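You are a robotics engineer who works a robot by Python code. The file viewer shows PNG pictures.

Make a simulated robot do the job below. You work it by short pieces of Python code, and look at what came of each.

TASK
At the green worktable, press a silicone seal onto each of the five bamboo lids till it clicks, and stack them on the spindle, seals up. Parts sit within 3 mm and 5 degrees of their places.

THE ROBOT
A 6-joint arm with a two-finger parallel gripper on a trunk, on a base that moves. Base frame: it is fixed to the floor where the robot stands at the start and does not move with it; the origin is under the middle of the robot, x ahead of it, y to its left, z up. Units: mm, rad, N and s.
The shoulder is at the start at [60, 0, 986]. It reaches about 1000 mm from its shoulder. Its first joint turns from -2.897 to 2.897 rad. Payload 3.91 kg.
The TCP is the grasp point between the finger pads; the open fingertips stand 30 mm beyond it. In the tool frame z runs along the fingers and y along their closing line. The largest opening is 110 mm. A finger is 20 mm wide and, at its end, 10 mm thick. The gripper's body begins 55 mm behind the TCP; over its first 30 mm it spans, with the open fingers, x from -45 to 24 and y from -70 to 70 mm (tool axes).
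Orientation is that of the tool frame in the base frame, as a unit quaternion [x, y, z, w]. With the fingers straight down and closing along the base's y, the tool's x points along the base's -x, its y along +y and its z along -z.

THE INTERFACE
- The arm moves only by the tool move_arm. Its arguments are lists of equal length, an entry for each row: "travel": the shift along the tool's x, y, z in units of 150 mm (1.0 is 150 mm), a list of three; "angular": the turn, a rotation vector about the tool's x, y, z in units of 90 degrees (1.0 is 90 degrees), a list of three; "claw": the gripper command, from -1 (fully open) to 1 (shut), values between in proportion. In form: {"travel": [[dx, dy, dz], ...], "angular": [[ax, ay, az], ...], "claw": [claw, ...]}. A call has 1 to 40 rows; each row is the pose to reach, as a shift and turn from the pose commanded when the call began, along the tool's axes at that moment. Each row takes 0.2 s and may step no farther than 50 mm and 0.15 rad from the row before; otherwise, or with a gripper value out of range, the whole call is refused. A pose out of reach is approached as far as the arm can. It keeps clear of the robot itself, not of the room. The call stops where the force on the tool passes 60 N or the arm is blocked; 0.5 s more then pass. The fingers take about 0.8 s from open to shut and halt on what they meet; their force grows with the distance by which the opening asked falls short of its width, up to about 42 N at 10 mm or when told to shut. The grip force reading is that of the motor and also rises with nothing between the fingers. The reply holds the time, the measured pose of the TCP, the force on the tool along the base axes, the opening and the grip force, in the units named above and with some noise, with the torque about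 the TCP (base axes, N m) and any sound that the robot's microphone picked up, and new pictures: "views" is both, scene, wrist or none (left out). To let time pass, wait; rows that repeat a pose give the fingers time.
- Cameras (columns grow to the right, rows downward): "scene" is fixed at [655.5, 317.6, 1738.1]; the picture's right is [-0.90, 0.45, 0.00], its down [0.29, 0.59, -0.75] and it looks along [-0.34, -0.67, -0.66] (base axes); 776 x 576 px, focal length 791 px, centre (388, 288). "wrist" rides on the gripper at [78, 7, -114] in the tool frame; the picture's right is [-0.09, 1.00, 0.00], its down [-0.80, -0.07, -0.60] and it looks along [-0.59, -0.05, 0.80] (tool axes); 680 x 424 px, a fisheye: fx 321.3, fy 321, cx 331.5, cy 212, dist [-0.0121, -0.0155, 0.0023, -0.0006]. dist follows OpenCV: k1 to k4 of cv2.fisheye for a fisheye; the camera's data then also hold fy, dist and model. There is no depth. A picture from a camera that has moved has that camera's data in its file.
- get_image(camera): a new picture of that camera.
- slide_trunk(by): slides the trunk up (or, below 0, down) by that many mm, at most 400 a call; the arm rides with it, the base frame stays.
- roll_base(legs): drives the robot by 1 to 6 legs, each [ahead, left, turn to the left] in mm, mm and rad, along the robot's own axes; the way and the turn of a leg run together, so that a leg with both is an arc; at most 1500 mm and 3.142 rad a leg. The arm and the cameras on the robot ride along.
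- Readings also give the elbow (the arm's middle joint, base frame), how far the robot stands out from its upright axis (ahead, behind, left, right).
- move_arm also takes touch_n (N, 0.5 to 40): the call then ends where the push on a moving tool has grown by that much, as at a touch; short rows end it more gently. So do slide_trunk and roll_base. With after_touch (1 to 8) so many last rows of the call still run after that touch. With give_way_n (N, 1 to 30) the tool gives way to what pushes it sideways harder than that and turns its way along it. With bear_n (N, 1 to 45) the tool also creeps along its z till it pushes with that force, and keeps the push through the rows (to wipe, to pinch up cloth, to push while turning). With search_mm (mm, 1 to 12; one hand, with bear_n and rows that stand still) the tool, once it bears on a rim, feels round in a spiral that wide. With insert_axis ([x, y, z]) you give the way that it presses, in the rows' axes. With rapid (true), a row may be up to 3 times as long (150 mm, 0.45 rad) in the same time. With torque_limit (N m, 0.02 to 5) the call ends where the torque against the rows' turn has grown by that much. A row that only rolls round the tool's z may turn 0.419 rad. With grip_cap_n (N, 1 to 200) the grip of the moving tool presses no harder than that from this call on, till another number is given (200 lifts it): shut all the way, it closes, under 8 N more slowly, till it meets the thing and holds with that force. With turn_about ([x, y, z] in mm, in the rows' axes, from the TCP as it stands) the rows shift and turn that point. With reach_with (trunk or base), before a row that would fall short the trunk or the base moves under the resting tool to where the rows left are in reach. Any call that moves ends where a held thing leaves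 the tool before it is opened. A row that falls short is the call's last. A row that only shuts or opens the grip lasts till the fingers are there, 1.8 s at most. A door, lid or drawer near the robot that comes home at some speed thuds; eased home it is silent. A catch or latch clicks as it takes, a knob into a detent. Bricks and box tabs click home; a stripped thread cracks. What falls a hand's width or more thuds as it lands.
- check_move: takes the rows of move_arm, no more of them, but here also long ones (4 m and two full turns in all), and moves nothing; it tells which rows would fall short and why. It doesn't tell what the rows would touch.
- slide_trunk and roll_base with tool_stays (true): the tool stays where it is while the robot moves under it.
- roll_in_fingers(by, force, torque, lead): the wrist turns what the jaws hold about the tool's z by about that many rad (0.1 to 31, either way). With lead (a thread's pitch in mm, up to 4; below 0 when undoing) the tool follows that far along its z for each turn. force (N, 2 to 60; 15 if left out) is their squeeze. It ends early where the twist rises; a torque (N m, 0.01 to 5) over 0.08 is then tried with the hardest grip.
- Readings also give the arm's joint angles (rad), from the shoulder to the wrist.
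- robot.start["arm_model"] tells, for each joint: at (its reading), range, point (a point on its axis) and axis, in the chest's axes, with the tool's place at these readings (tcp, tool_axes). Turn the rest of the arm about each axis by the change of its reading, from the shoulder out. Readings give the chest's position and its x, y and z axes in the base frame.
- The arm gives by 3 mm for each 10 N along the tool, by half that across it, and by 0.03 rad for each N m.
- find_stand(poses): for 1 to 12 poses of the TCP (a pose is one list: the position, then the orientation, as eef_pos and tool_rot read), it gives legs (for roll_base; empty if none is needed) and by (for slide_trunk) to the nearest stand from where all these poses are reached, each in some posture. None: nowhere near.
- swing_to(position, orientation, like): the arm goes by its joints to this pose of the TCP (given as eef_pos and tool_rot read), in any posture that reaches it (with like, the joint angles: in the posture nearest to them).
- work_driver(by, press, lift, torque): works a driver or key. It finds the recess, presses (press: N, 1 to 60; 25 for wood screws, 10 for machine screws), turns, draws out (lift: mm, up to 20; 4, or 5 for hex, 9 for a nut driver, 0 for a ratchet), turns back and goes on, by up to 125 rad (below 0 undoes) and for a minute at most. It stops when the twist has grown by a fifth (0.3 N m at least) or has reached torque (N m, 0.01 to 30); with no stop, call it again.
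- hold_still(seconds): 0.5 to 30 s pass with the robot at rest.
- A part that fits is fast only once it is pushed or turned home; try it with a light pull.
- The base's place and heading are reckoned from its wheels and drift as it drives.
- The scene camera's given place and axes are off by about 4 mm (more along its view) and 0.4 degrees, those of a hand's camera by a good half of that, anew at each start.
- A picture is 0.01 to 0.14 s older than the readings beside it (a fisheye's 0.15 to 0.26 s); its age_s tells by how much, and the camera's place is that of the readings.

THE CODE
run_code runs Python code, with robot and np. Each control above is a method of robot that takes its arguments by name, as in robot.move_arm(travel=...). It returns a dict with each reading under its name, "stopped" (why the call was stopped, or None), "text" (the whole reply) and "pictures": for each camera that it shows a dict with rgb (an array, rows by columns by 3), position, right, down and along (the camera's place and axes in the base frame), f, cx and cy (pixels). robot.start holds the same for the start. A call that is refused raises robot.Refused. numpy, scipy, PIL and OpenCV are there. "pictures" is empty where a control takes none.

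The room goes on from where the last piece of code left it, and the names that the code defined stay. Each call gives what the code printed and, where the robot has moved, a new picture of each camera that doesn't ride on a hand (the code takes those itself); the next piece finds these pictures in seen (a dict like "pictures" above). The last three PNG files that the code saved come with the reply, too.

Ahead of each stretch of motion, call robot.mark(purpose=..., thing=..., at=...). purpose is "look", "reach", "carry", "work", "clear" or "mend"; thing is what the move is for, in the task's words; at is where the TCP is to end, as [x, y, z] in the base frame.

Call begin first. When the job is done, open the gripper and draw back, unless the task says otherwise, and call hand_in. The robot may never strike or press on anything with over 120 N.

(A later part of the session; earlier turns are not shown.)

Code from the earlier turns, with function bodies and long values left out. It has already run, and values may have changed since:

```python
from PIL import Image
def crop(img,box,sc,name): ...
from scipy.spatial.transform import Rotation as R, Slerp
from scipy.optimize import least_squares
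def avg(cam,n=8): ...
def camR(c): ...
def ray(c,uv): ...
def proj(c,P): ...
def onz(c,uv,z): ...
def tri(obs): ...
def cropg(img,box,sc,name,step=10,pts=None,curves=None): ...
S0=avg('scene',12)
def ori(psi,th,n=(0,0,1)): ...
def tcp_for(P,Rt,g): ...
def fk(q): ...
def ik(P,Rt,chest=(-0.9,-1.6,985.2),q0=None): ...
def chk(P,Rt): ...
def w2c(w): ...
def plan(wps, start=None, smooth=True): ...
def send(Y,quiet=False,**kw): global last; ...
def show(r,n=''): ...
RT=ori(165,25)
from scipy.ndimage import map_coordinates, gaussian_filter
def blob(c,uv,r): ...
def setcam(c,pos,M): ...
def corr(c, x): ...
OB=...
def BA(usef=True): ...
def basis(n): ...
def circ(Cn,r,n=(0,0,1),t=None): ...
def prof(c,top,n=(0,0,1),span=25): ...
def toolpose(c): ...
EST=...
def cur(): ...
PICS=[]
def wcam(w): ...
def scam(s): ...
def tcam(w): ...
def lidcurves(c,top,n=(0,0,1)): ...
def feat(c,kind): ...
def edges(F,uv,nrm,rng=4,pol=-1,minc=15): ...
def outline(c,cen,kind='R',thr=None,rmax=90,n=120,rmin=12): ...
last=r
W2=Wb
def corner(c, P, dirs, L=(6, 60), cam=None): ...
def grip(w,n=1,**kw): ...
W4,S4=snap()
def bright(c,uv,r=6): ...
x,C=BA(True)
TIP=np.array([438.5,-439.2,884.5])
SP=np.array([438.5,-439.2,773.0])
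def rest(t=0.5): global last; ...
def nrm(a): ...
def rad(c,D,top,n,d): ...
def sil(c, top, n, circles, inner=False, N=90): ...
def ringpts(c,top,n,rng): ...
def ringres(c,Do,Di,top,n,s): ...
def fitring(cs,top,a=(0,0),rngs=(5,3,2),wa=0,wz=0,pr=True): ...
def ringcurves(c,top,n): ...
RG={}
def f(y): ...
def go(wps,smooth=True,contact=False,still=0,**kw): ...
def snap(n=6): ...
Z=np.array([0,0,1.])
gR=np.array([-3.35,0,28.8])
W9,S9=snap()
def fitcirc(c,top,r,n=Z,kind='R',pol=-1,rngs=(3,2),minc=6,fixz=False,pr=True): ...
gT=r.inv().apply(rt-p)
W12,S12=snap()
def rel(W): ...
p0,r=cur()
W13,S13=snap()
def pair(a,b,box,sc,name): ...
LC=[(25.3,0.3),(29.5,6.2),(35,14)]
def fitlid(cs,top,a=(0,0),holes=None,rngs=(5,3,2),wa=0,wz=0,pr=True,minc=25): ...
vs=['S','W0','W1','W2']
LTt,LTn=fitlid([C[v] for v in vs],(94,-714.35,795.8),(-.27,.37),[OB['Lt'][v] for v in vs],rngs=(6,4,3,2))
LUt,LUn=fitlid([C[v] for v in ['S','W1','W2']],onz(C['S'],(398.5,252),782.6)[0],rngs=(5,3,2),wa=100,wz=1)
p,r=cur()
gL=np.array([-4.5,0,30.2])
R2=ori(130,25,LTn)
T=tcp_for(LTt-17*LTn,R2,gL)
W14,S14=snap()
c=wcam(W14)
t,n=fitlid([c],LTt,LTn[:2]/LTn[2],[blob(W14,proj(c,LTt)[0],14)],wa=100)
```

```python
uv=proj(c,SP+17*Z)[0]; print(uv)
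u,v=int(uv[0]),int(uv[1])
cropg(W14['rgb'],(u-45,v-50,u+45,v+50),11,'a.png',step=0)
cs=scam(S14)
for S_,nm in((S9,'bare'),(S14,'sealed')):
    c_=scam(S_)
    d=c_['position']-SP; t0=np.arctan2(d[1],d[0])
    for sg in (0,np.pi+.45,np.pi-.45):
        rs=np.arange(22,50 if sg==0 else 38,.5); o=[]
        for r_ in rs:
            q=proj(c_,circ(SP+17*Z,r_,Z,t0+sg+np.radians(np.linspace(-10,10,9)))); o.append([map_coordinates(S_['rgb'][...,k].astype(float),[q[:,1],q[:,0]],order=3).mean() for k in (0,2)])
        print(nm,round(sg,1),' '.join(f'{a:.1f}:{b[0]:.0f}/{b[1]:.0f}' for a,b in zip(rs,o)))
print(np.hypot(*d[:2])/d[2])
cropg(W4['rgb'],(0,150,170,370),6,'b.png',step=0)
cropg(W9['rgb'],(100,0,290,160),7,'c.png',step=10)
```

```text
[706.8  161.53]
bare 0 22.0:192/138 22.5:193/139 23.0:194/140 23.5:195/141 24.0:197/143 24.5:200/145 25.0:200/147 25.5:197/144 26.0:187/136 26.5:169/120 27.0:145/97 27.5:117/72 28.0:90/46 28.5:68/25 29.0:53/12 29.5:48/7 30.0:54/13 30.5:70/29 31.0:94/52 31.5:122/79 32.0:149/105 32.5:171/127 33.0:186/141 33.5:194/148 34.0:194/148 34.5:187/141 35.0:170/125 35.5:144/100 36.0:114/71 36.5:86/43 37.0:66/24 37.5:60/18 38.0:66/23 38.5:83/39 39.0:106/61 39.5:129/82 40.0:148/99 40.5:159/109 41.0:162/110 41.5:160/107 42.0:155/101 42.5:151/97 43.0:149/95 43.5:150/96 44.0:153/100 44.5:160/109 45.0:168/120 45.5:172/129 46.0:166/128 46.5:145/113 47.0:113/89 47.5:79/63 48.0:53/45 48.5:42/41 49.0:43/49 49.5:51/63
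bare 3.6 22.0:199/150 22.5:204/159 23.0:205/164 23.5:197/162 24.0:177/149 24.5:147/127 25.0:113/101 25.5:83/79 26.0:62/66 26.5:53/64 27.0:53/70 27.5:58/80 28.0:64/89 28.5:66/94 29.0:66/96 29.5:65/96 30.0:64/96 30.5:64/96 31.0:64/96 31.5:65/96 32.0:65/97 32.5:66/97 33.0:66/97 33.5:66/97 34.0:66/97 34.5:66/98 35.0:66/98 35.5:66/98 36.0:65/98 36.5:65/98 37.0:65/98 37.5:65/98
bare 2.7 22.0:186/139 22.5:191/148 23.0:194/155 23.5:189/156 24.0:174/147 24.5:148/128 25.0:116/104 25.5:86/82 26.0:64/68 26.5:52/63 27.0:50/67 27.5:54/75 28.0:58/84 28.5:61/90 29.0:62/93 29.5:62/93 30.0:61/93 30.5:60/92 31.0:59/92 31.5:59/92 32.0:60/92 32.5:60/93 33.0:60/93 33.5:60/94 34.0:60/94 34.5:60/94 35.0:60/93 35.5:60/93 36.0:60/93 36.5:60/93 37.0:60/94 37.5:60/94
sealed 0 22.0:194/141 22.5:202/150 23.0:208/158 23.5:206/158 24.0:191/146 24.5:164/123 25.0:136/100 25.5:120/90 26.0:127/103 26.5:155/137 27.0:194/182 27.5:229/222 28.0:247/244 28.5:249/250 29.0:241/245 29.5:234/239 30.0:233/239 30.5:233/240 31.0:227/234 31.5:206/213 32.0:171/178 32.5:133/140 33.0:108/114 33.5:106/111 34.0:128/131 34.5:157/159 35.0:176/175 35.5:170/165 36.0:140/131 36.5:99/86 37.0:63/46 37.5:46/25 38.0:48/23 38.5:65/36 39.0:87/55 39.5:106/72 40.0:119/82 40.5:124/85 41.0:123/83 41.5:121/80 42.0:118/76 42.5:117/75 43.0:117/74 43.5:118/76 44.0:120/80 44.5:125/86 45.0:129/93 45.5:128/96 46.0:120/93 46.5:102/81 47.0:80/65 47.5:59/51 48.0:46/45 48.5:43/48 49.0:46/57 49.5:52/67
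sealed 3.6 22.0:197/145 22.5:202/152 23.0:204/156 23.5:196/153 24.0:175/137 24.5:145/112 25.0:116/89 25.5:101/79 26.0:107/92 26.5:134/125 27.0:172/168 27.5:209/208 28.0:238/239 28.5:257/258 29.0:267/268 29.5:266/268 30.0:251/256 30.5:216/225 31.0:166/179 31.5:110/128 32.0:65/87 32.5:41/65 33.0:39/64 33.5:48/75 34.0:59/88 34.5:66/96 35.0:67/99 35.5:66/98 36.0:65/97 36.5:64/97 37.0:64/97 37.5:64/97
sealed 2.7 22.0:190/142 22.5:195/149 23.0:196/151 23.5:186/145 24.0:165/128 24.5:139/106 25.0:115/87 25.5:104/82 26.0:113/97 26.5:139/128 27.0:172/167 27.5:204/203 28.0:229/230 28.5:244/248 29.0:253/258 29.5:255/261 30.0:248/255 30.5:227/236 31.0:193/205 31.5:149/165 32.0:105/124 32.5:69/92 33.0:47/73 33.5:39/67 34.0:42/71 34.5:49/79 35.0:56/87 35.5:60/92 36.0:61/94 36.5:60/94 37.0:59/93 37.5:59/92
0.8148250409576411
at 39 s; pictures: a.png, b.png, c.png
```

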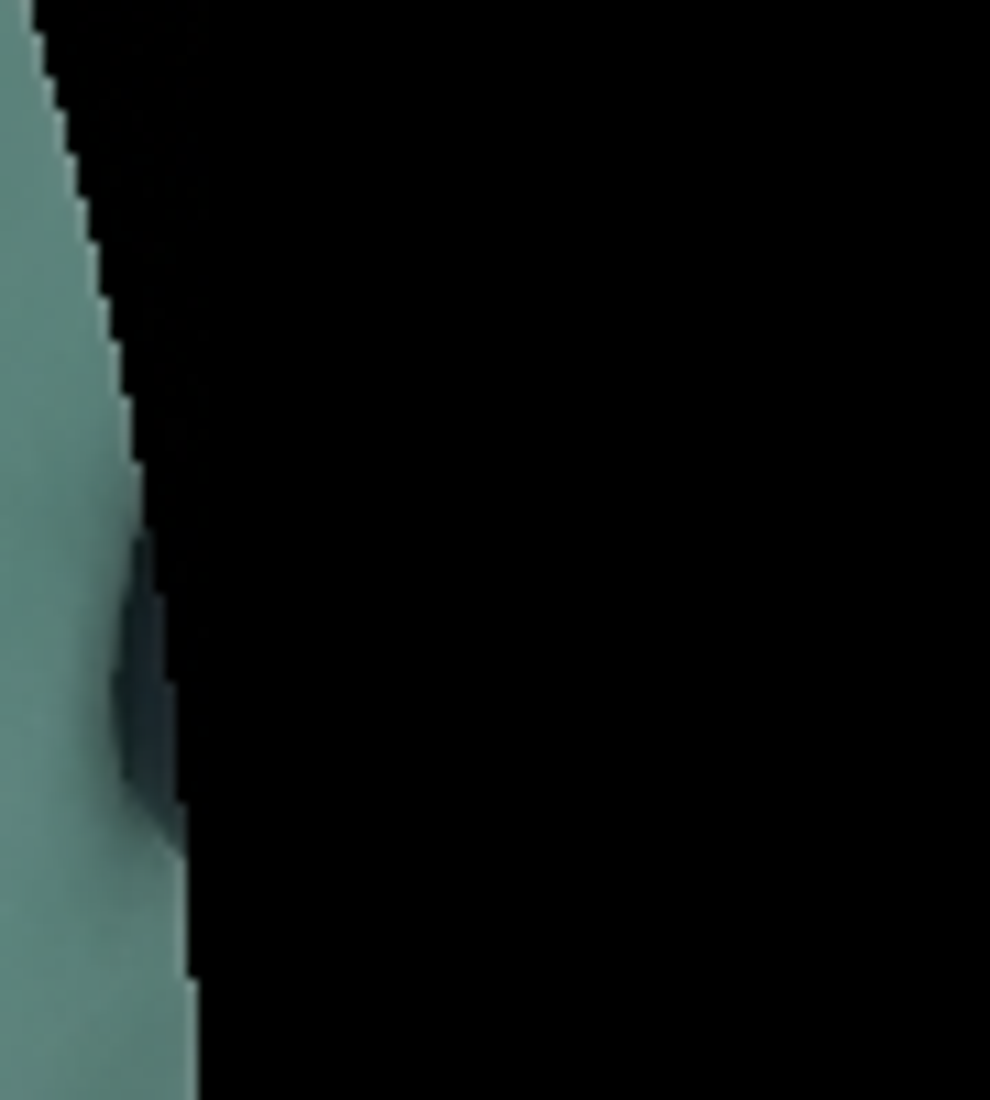

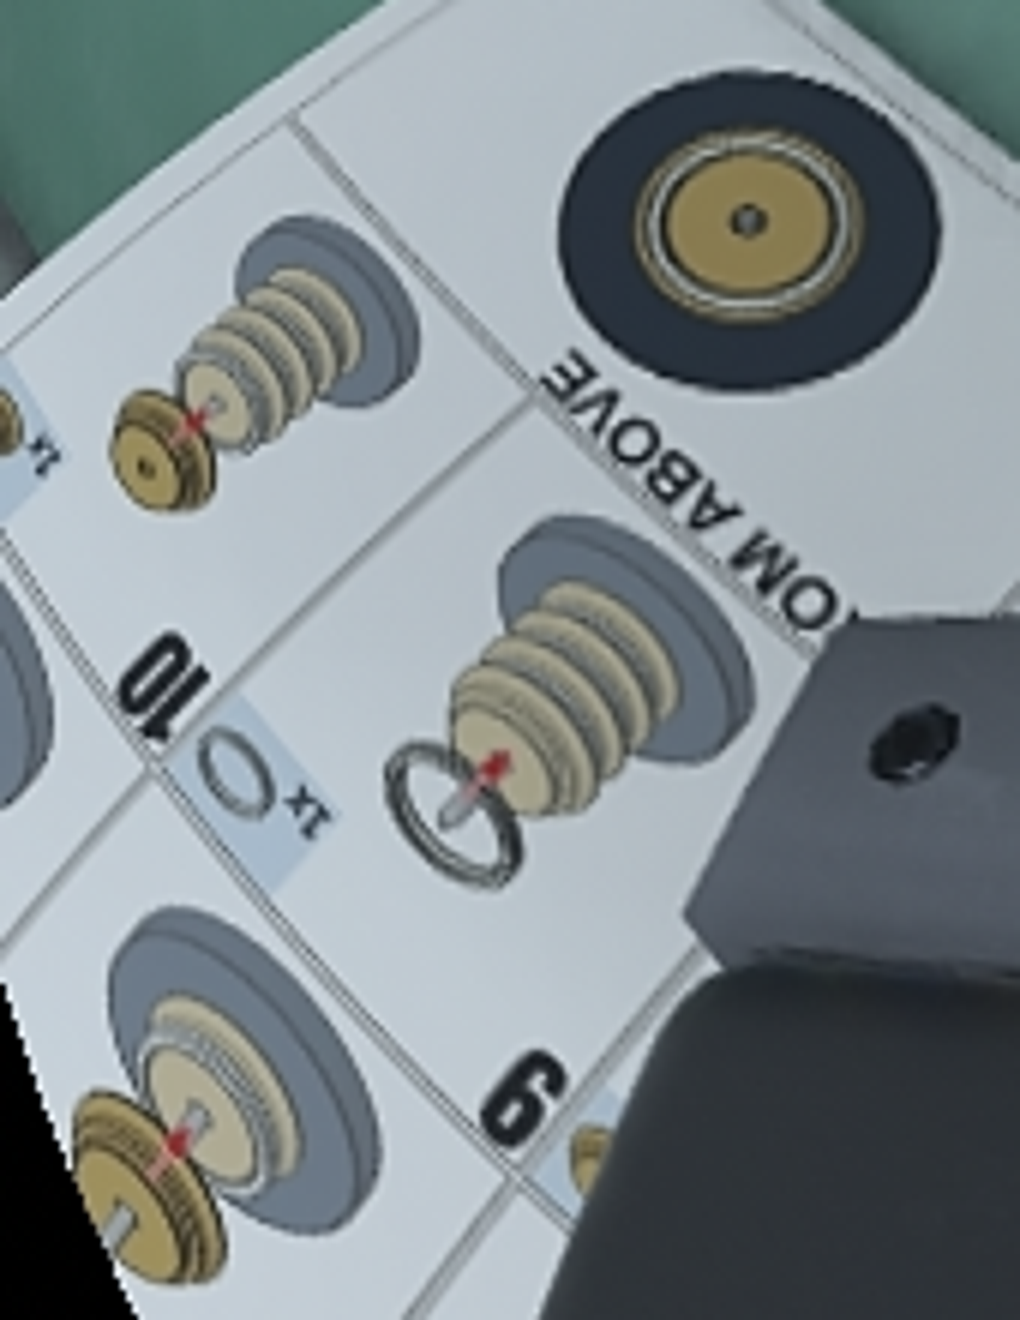

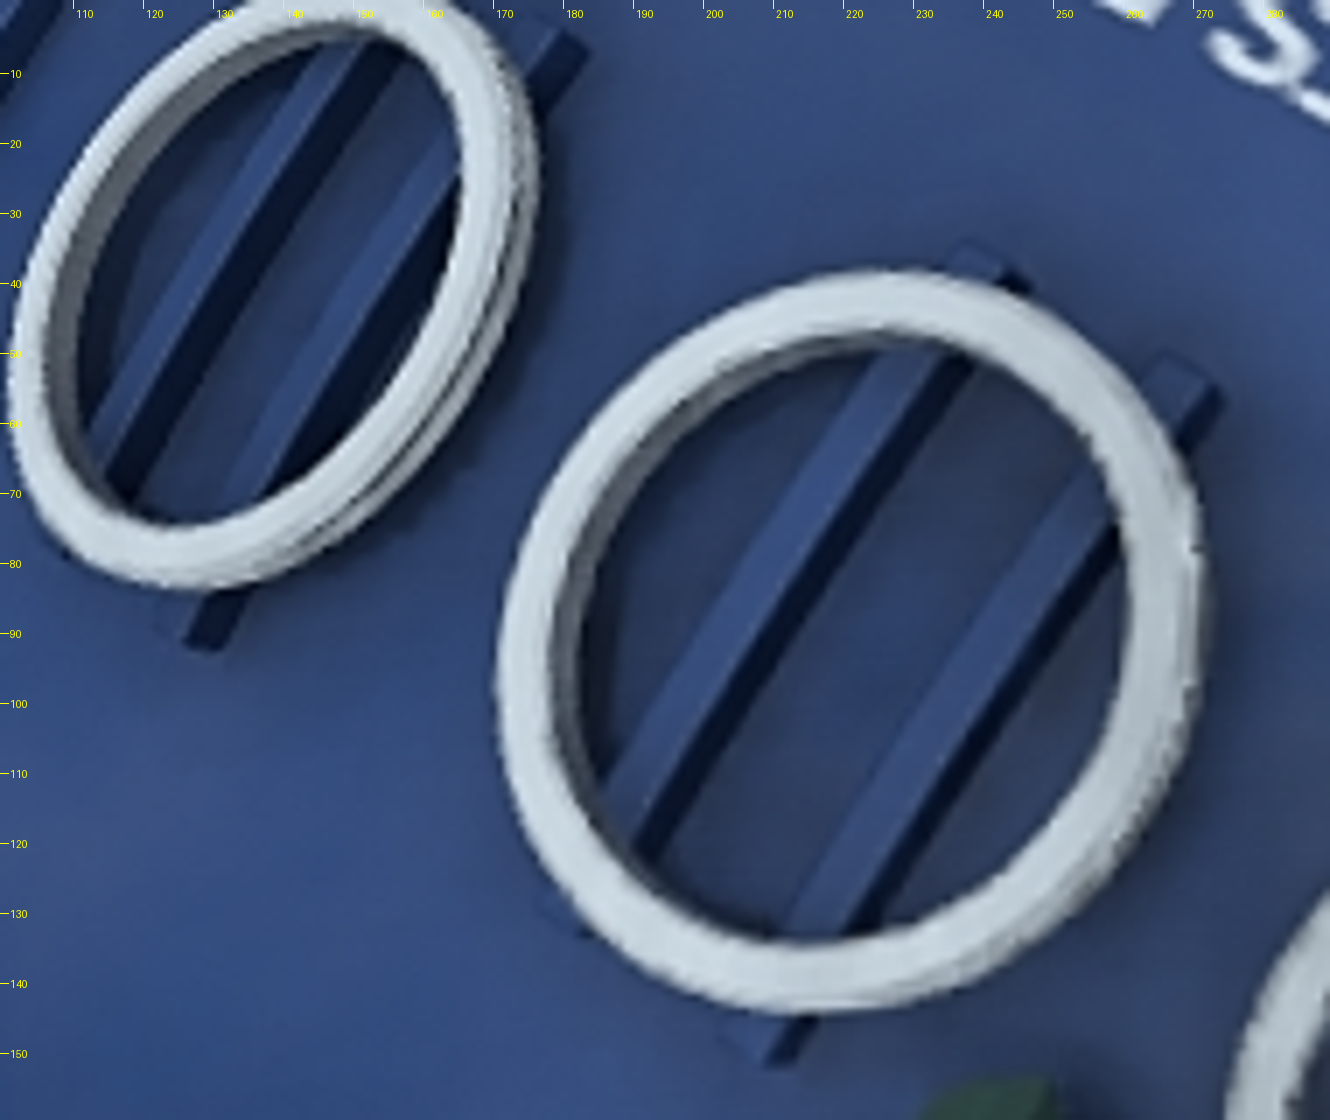

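```python
def meas(r=None):
    r=r or last
    c=robot.get_image(camera='wrist')['pictures']['wrist']; pc,rc=toolpose(c)
    return (np.array(r['eef_pos'])+pc)/2,R.concatenate([R.from_quat(r['tool_rot']),rc]).mean()
def go(wps,smooth=True,contact=False,still=0,**kw):
    p0=cur()[0]; Y=plan(wps,None,smooth)
    if still: Y=np.vstack([Y]+[Y[-1:]]*still)
    r=send(Y,**kw); pm,rm=meas(r)
    pt,rt=np.array(wps[-1][0],float),wps[-1][1]
    print('   off',pm-pt,'deg',np.degrees((rm*rt.inv()).as_rotvec()))
    rn=R.concatenate([rm,rt]).mean(weights=[.2,.8])
    if r['stopped']: EST[:]=[pm,rt if (rm*rt.inv()).magnitude()<.02 else rm]
    elif contact: EST[:]=[pt,rt]
    else:
        k=.8 if np.linalg.norm(pt-p0)>100 else .5; EST[:]=[k*pm+(1-k)*pt,rn]
    return r
def snap(n=6):
    w=avg('wrist',n); s=avg('scene',n); w['r']=last; w['est']=(cur()[0],meas()[1]); PICS.append((w,s)); return w,s
EST[:]=list(meas()); W14['est']=cur(); c=wcam(W14)
t,n=fitlid([c],LTt,LTn[:2]/LTn[2],[blob(W14,(333,156),14)],wa=100,minc=8)
b=fitcirc(c,t,25.3,LTn)
T=tcp_for(t-17*LTn,R2,gL); print(T-cur()[0])
go([(T,R2,80,10)])
grip(0,grip_cap_n=30)
W15,S15=snap(); c=wcam(W15)
t,n=fitlid([c],t,LTn[:2]/LTn[2],[blob(W15,proj(c,t)[0],15)],minc=8)
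p,r=W15['est']; print(r.inv().apply(t-17*n-p),r.inv().apply(n),r.inv().apply(LTn))
cropg(W15['rgb'],(200,50,470,250),4,'a.png',curves=lidcurves(c,t,n))
pair(S14,S15,(370,215,445,290),8,'b.png')
```

```text
lid [  96.05 -715.83  795.23] tilt 28.4 az 130 med 0.27 63
circle [  95.7  -715.05  797.33] n 103 med 0.18
[  2.56  -2.36 -20.74]
5 rows: time: 40.8 | eef_pos: [95.7, -715.7, 811.9] | tool_rot: [0.423, 0.906, -0.012, 0.03] | contact_force: [-0.2, -0.5, 0.2] | wrist_torque: [-0.01, 0.01, 0.0] | width: 81.0 | gripper_force: 0.1 | joints allow a turn about the tool's z of: [3.491, -2.443]
   off [-1.07  0.73  1.62] deg [-0.08 -0.23  0.05]
1 rows: time: 42.3 | eef_pos: [96.0, -716.1, 811.5] | tool_rot: [0.425, 0.905, -0.013, 0.027] | contact_force: [0.0, -0.8, -0.4] | mean force: [0.08, -0.04, -0.05] | wrist_torque: [0.0, 0.0, -0.02] | width: 66.7 | gripper_force: 24.9 | joints allow a turn about the tool's z of: [3.491, -2.443]
lid [  94.42 -714.63  795.5 ] tilt 27.8 az 131 med 0.20 48
[-2.97 -0.12 30.72] [ 0.41 -0.01 -0.91] [ 0.42 -0.   -0.91]
at 42 s; pictures: scene, a.png, b.png
```

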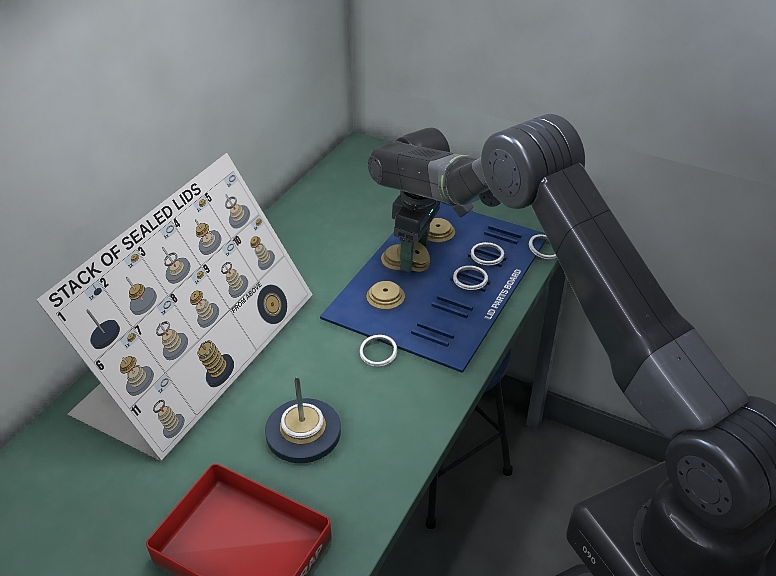

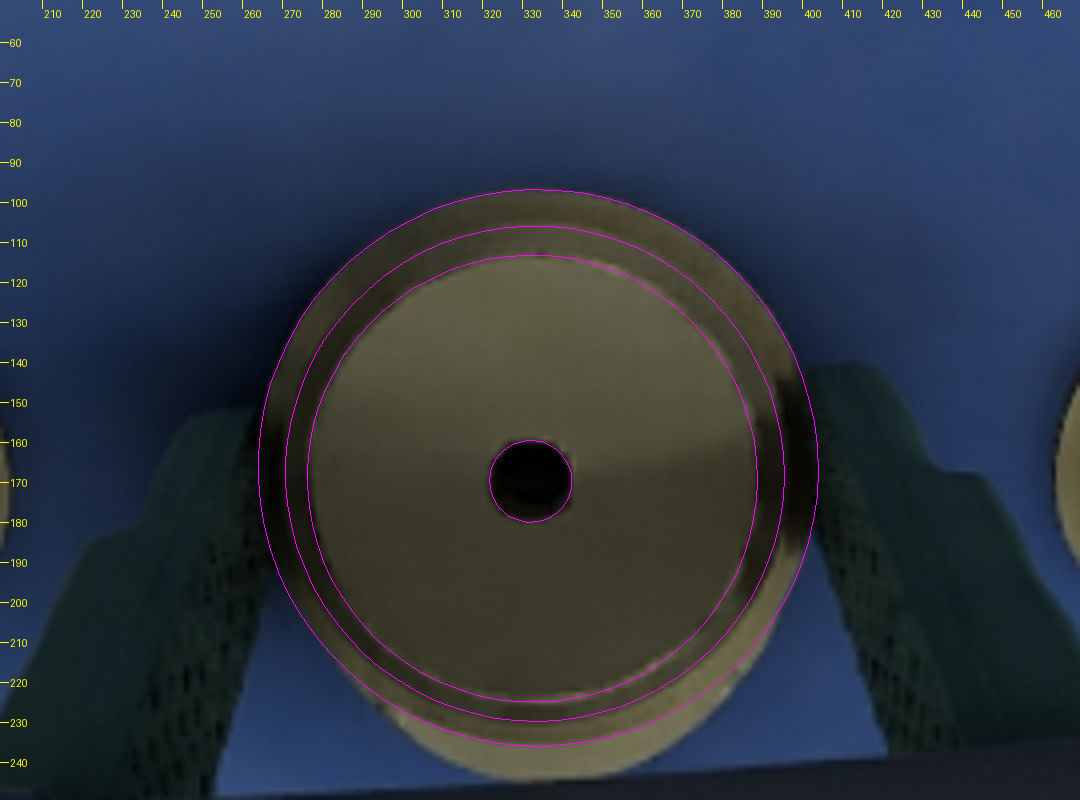

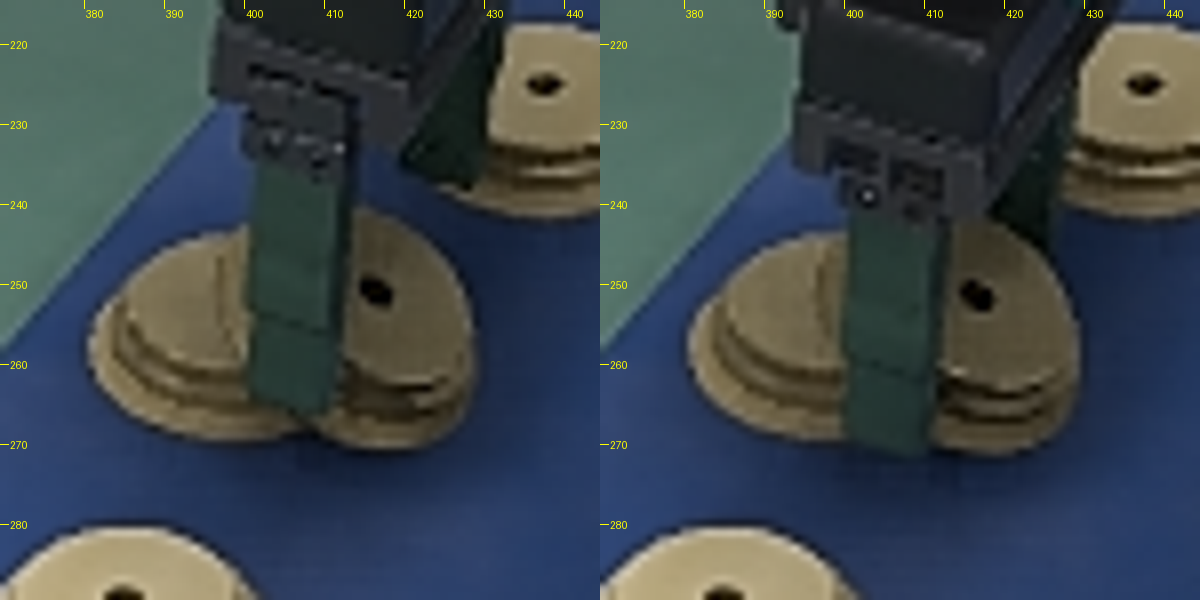

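```python
gB=r.inv().apply(t-17*n-p); nB=r.inv().apply(LTn)
robot.mark(purpose='carry',thing='second bamboo lid onto the spindle',at=tcp_for(SP+17*Z,RT,gB).tolist())
p,r=cur()
go([(p+9*Z+9*LTn,r,None,8)],still=1)
W16,S16=snap()
def heldlid(W,gB,nB,**kw):
    c=wcam(W); p,r=W['est']; n=r.apply(nB); t=p+r.apply(gB)+17*n
    h=blob(W,proj(c,t)[0],15); t,n=fitlid([c],t,n[:2]/n[2],[h],minc=8,**kw)
    g=r.inv().apply(t-17*n-p); print('held',g,r.inv().apply(n),'hole',h); return g,r.inv().apply(n)
heldlid(W15,gB,nB); heldlid(W16,gB,nB)
pair(W15,W16,(240,80,430,250),3,'a.png')
```

```text
6 rows: time: 43.6 | eef_pos: [93.7, -712.3, 827.7] | tool_rot: [0.425, 0.905, -0.013, 0.027] | contact_force: [-0.2, 0.4, -0.5] | wrist_torque: [0.02, -0.02, -0.01] | width: 66.7 | gripper_force: 25.3 | joints allow a turn about the tool's z of: [3.491, -2.443]
   off [-0.17  0.45  0.49] deg [-0.04  0.06 -0.31]
lid [  94.14 -714.23  796.26] tilt 28.5 az 131 med 0.25 47
held [-2.72 -0.1  29.85] [ 0.42 -0.01 -0.91] hole [332.18 169.89]
lid [  91.58 -711.14  812.66] tilt 27.7 az 131 med 0.14 67
held [-2.94 -0.14 30.74] [ 0.41 -0.01 -0.91] hole [332.16 169.89]
at 44 s; pictures: scene, a.png
```

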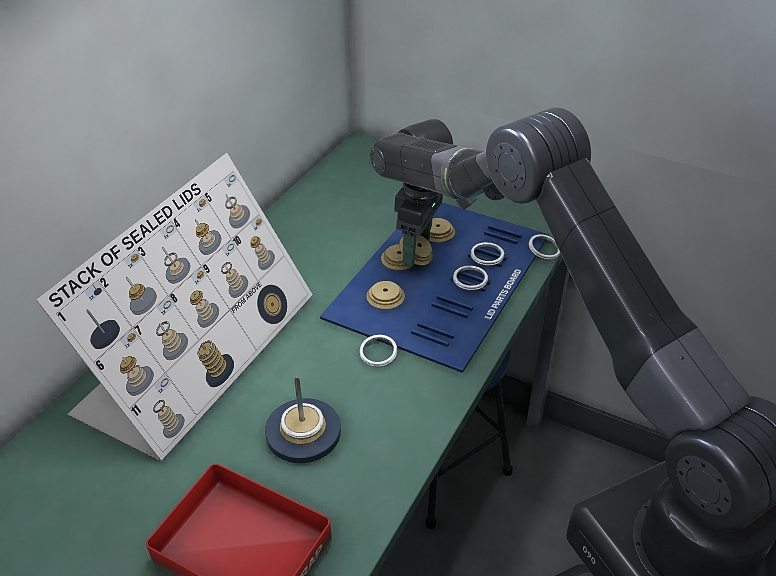

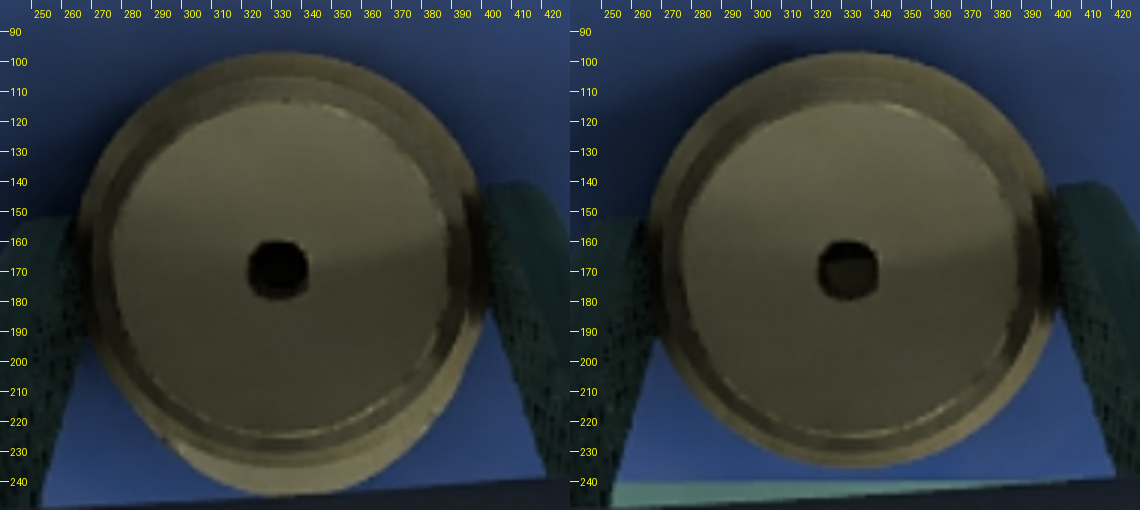

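```python
gB=np.array([-2.9,-0.13,30.6]); nB=np.array([0.417,-0.004,-0.909]); nB/=np.linalg.norm(nB)
def level(Rt,nB):
    n=Rt.apply(nB); ax=np.cross(n,Z); return R.from_rotvec(ax/max(np.linalg.norm(ax),1e-9)*np.arccos(np.clip(n@Z,-1,1)))*Rt
def over_tip(Rt,lift=0):
    p,r=cur(); T=tcp_for(TIP+7*Z,Rt,gB); Th=T+16*Z
    rm=Slerp([0,1],R.concatenate([r,Rt]))(.7)
    w=([(p+lift*Z,r,None,20)] if lift else [])+[(p+(Th-p)*[.6,.6,1],rm,None,42),(Th,Rt,None,34),(T,Rt,None,10)]
    go(w,still=2)
def tipview(W):
    c=wcam(W); p,r=W['est']; B=p+r.apply(gB); print('lid bottom',B)
    u,v=proj(c,B+r.apply(17*nB))[0].astype(int)
    cropg(W['rgb'],(u-25,v-25,u+25,v+25),16,'a.png',step=5,curves=[proj(c,circ([B[0],B[1],TIP[2]],1.6)),proj(c,circ(B,4.8)),proj(c,circ(B+r.apply(17*nB),4.8))])
    return c,B
over_tip(level(RT,nB))
W17,S17=snap(); heldlid(W17,gB,nB); c,B=tipview(W17)
cropg(W17['rgb'],(200,50,470,250),4,'b.png')
```

```text
18 rows: time: 48.0 | eef_pos: [448.5, -442.0, 920.3] | tool_rot: [0.129, 0.968, 0.024, -0.214] | contact_force: [0.0, -0.3, -0.4] | mean force: [-0.15, 0.08, -0.29] | wrist_torque: [-0.02, 0.0, 0.0] | width: 66.7 | gripper_force: 25.3 | joints allow a turn about the tool's z of: [3.316, -2.618]
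   off [ 0.39 -0.44 -0.13] deg [-0.12  0.3  -0.16]
lid [ 438.98 -439.69  908.19] tilt 1.0 az -20 med 0.16 69
held [-3.03 -0.12 30.82] [ 0.4  -0.01 -0.91] hole [332.28 170.26]
lid bottom [ 438.67 -439.59  891.44]
at 48 s; pictures: scene, a.png, b.png
```

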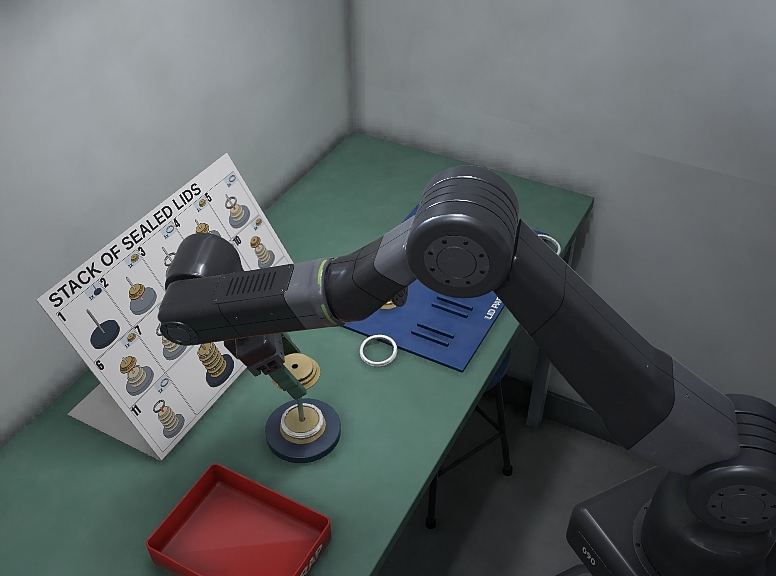

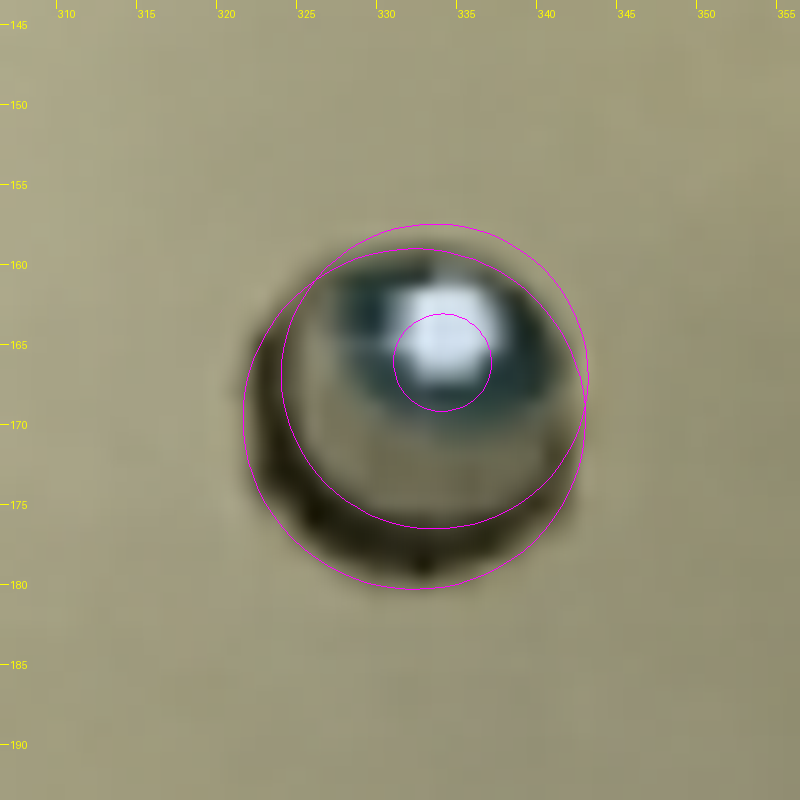

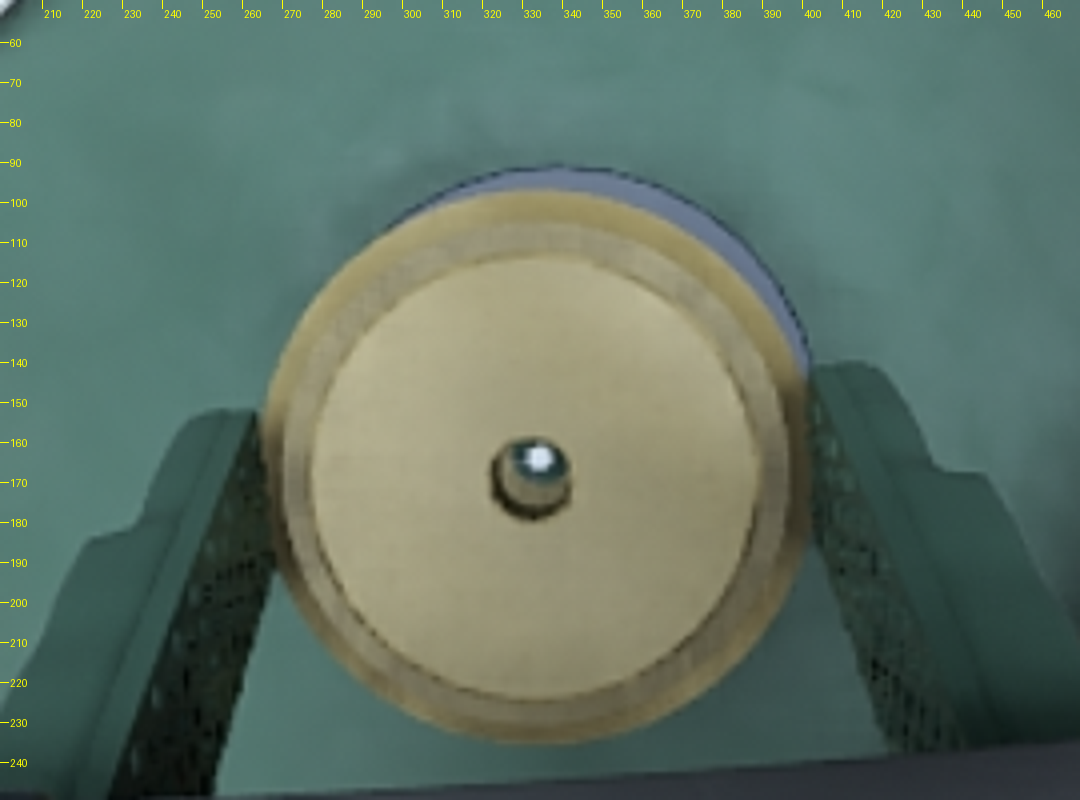

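```python
def thread(W,uv,zseat,k=1.0):
    c=wcam(W); p,r=W['est']; B=p+r.apply(gB); t=onz(c,uv,TIP[2])[0]; d=(t-B)*[k,k,0]; print('tip',t,'shift',d)
    p,r=cur(); dz=zseat-B[2]
    rr=go([(p+d-3*Z,r,None,3.3),(p+d+(dz+5)*Z,r,None,5),(p+d+(dz-4)*Z,r,None,2.2)],touch_n=5,smooth=False,contact=True)
    p,r=meas(); print('lid bottom',p+r.apply(gB)); return rr
thread(W17,(334.3,164.1),790)
W18,S18=snap()
cropg(W18['rgb'],(200,50,470,250),4,'a.png')
pair(S14,S18,(265,370,340,465),8,'b.png')
```

```text
tip [ 437.67 -439.15  884.5 ] shift [-1.    0.43 -0.  ]
24 rows: time: 53.1 | eef_pos: [447.5, -442.2, 820.3] | tool_rot: [0.129, 0.968, 0.025, -0.213] | contact_force: [0.7, 2.4, 0.1] | wrist_torque: [0.03, -0.04, 0.0] | width: 66.7 | gripper_force: 25.0 | joints allow a turn about the tool's z of: [3.316, -2.618] | stopped in row 23: the force on the tool changed by as much as was asked; the commanded pose now lies on the row's line, as far along as the tool got
   off [ 0.21 -1.16  5.32] deg [-0.03  0.14 -0.07]
lid bottom [ 437.93 -440.29  791.31]
at 53 s; pictures: scene, a.png, b.png
```

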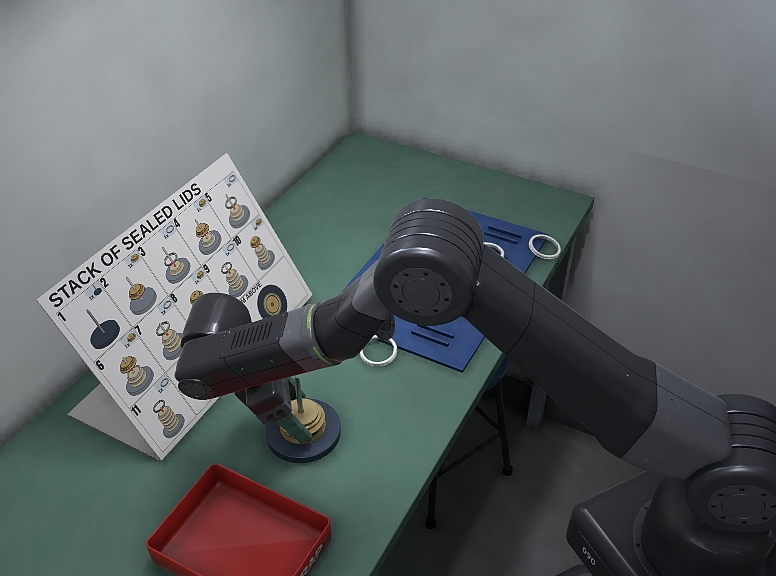

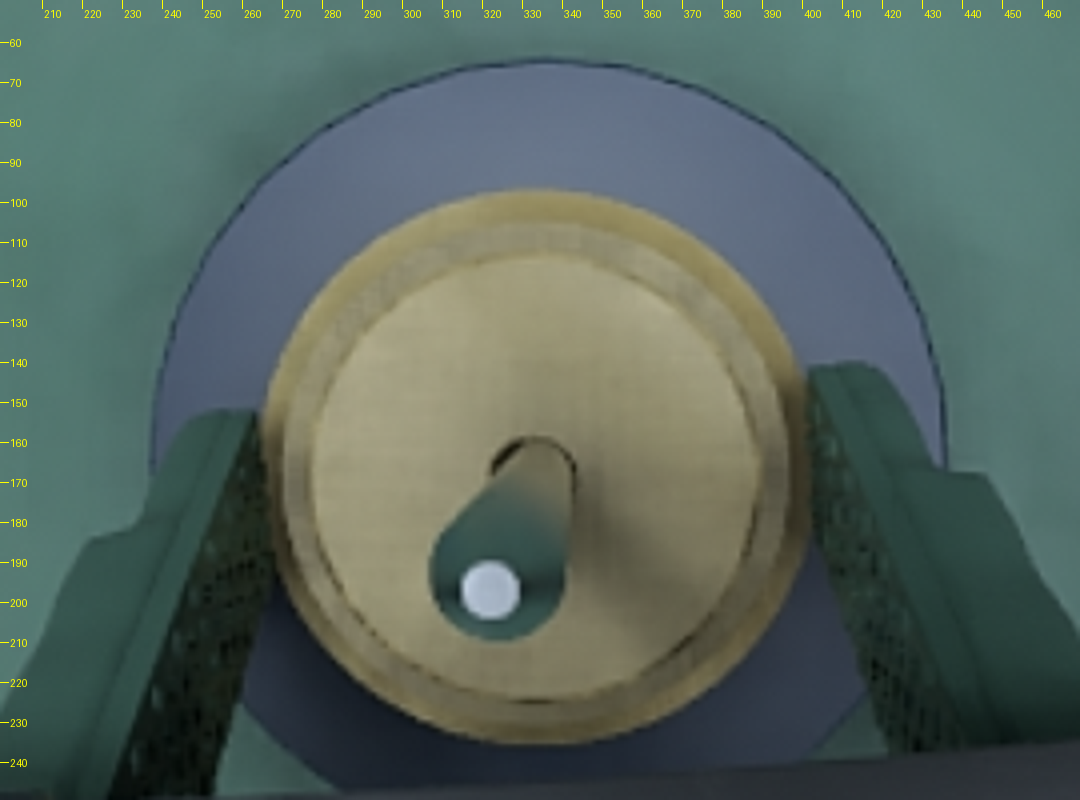

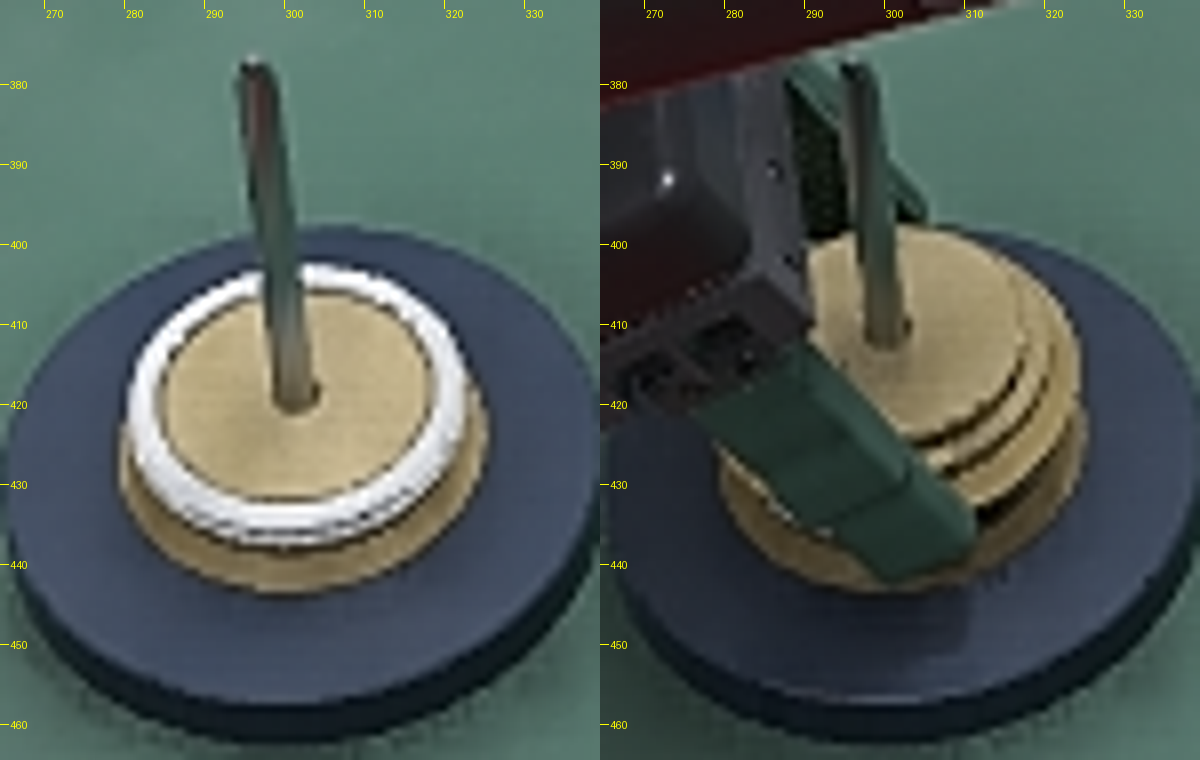

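```python
def leave(what,T,Rt,thing,w=80,h=20,app=Z):
    p,r=cur(); up=TIP[2]+20-min((p+r.apply([s,0,30]))[2] for s in(-10,10))
    robot.mark(purpose='clear',thing=what,at=(p+up*Z).tolist())
    grip(84)
    robot.mark(purpose='reach',thing=thing,at=T.tolist())
    r1=Slerp([0,1],R.concatenate([r,Rt]))(.2)
    go([(p+up*Z,r,None,33),(p+(T-p)*[.2,.2,0]+up*Z,r1,w,42),(T+(h+38)*app,Rt,w,45),(T+h*app,Rt,w,24)],still=2)
R3,_=fitring([wcam(W9)],RG['r3'][0],wa=100); R3[2]=780
T=tcp_for(R3-3.3*Z,RT,gR)
leave('second bamboo lid',T,RT,'second silicone seal')
W19,S19=snap(); c=wcam(W19)
top,n=fitring([c],R3,wa=100)
cropg(W19['rgb'],(100,0,480,250),3,'a.png',curves=ringcurves(c,top,n))
pair(S14,S19,(265,370,340,465),8,'b.png')
```

```text
ring [  30.4  -622.11  781.67] tilt 0.0 az 68 med 0.14 177
1 rows: time: 53.9 | eef_pos: [447.0, -442.1, 820.3] | tool_rot: [0.13, 0.968, 0.026, -0.214] | contact_force: [0.4, 0.3, 0.2] | mean force: [0.4, 0.31, 0.16] | wrist_torque: [-0.02, -0.02, 0.0] | width: 83.9 | gripper_force: 0.1 | joints allow a turn about the tool's z of: [3.316, -2.618]
20 rows: time: 58.6 | eef_pos: [37.1, -621.9, 826.5] | tool_rot: [0.129, 0.967, 0.029, -0.215] | contact_force: [-0.7, -0.4, -0.8] | mean force: [-0.07, -0.25, 0.29] | wrist_torque: [0.01, 0.03, -0.02] | width: 80.7 | gripper_force: 0.1 | joints allow a turn about the tool's z of: [3.84, -2.094]
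   off [-1.91  1.91  2.04] deg [ 0.13  0.11 -0.22]
ring [  30.63 -620.73  779.31] tilt 0.0 az -158 med 0.25 161
at 59 s; pictures: scene, a.png, b.png
```

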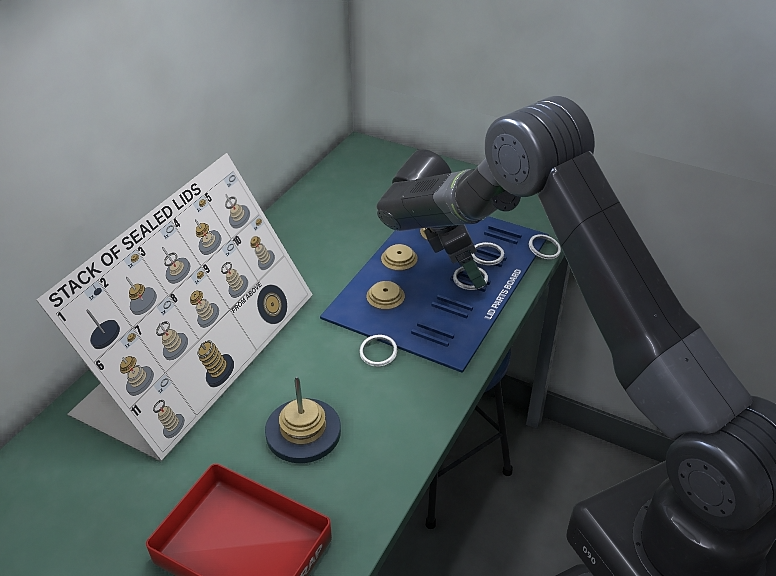

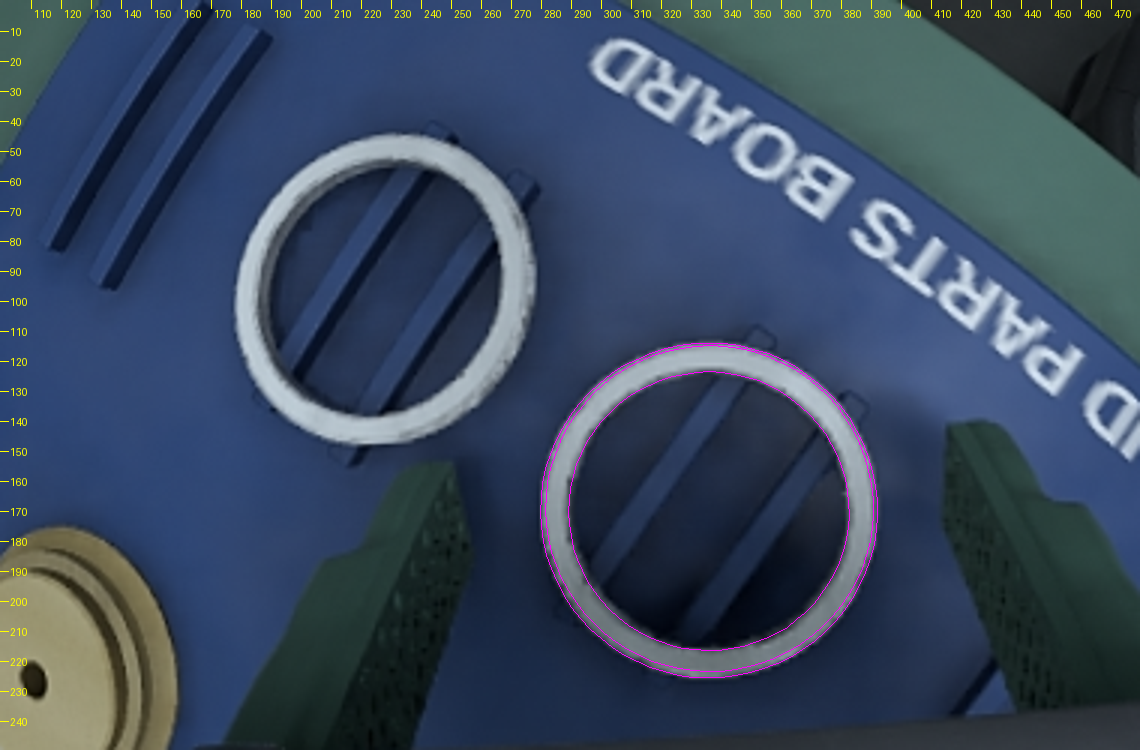

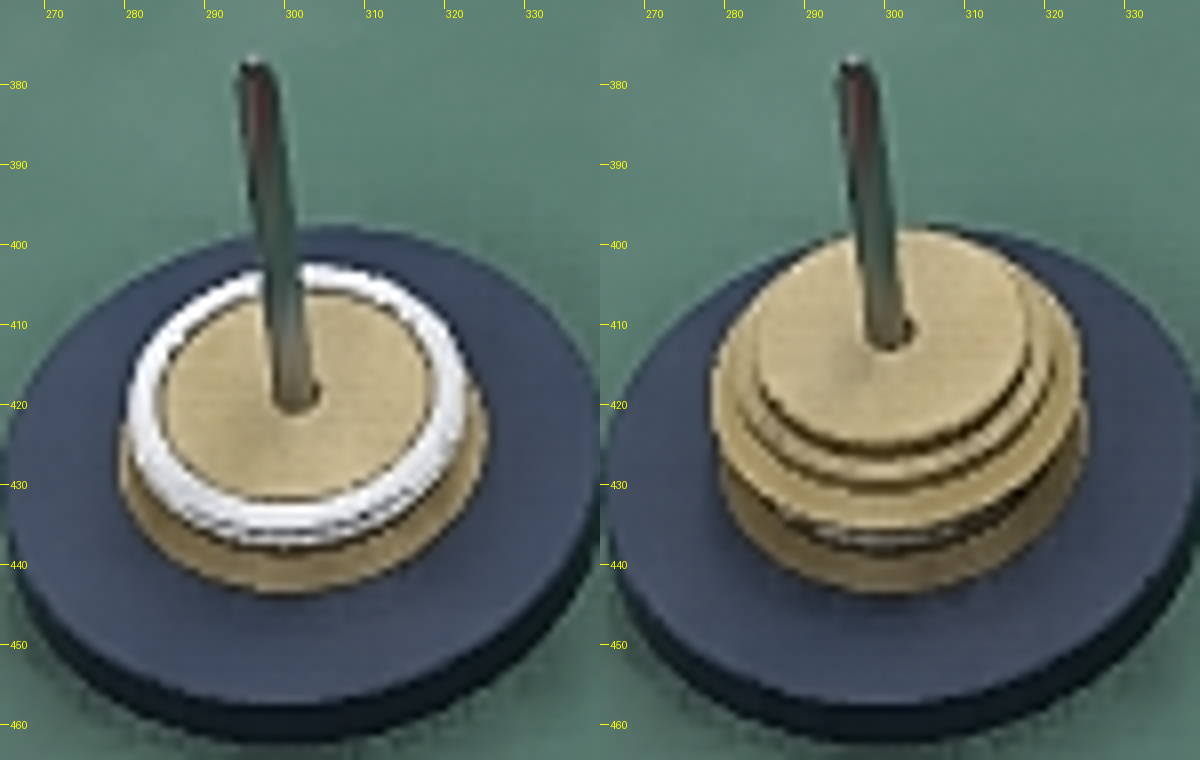

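```python
cs=scam(S0)
def z_at(c,uv,xy):
    d=ray(c,uv)[0]; t=((np.array(xy)-c['position'][:2])@d[:2])/(d[:2]@d[:2]); return c['position']+t*d
print(z_at(cs,blob(S0,(385.1,281.8),5),(188.3,-656.9)),z_at(cs,blob(S19,(385.2,289.2),5),(188.3,-656.9)))
print('low lid',tri([(cs,blob(S19,(385.2,289.2),5)),(C['W4'],blob(W4,(122.4,9.4),7))]))
def boss_scene(S_,z):
    c_=scam(S_); b=fitcirc(c_,np.array([438.5,-439.2,z]),25.9,fixz=True,minc=15,pr=False); return z_at(c_,proj(c_,b)[0],(438.5,-439.2))
def disc_scene(S_):
    c_=scam(S_); b=fitcirc(c_,np.array([438.5,-439.2,773]),57.6,kind='GB',pol=1,fixz=True,minc=8,pr=False); return z_at(c_,proj(c_,b)[0],(438.5,-439.2))
print(boss_scene(S9,790),boss_scene(S19,808),disc_scene(S0),disc_scene(S9),disc_scene(S19))
# seal height: inner wall in an oblique wrist view
c9=wcam(W9); t2,_=fitring([c9],RG['r2'][0],wa=100); d=c9['position']-t2; t0=np.arctan2(d[1],d[0])+np.pi
for k in np.arange(-1,10,.5):
    q=proj(c9,circ(t2-k*Z,26.1,Z,t0+np.radians(np.linspace(-15,15,9)))); print('%.1f:%.0f'%(k,map_coordinates(feat(W9,'R'),[q[:,1],q[:,0]],order=3).mean()),end=' ')
print()
c2=C['W2']; tl,nl=fitlid([c2],LTt,LTn[:2]/LTn[2],[OB['Lt']['W2']],rngs=(2,2)); a_,b_,_=basis(nl); d=c2['position']-tl; t0=np.arctan2(d@b_,d@a_)
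for k in np.arange(-1,10,.5):
    q=proj(c2,circ(tl-k*nl,25.5,nl,t0+np.radians(np.linspace(-15,15,9)))); print('%.1f:%.0f'%(k,map_coordinates(feat(W2,'R'),[q[:,1],q[:,0]],order=3).mean()),end=' ')
```

```text
[ 188.37 -656.93  799.44] [ 188.84 -657.16  781.2 ]
low lid (array([ 189.59, -655.74,  782.24]), [array([-0. ,  0.2]), array([-0.2, -0.1])])
[ 438.19 -439.11  788.3 ] [ 437.6  -438.94  807.11] [ 438.29 -439.14  770.92] [ 438.31 -439.14  771.  ] [ 438.31 -439.14  771.03]
ring [ -34.62 -668.24  781.79] tilt 0.0 az 47 med 0.15 167
-1.0:177 -0.5:161 0.0:124 0.5:87 1.0:72 1.5:77 2.0:82 2.5:82 3.0:81 3.5:82 4.0:86 4.5:87 5.0:74 5.5:49 6.0:25 6.5:16 7.0:18 7.5:21 8.0:22 8.5:22 9.0:22 9.5:22 
lid [  93.9  -714.45  795.59] tilt 28.3 az 130 med 0.16 75
-1.0:179 -0.5:180 0.0:171 0.5:144 1.0:117 1.5:108 2.0:108 2.5:107 3.0:106 3.5:106 4.0:105 4.5:103 5.0:101 5.5:109 6.0:127 6.5:141 7.0:146 7.5:146 8.0:146 8.5:146 9.0:145 9.5:146
at 59 s; pictures: none, as the robot has not moved
```

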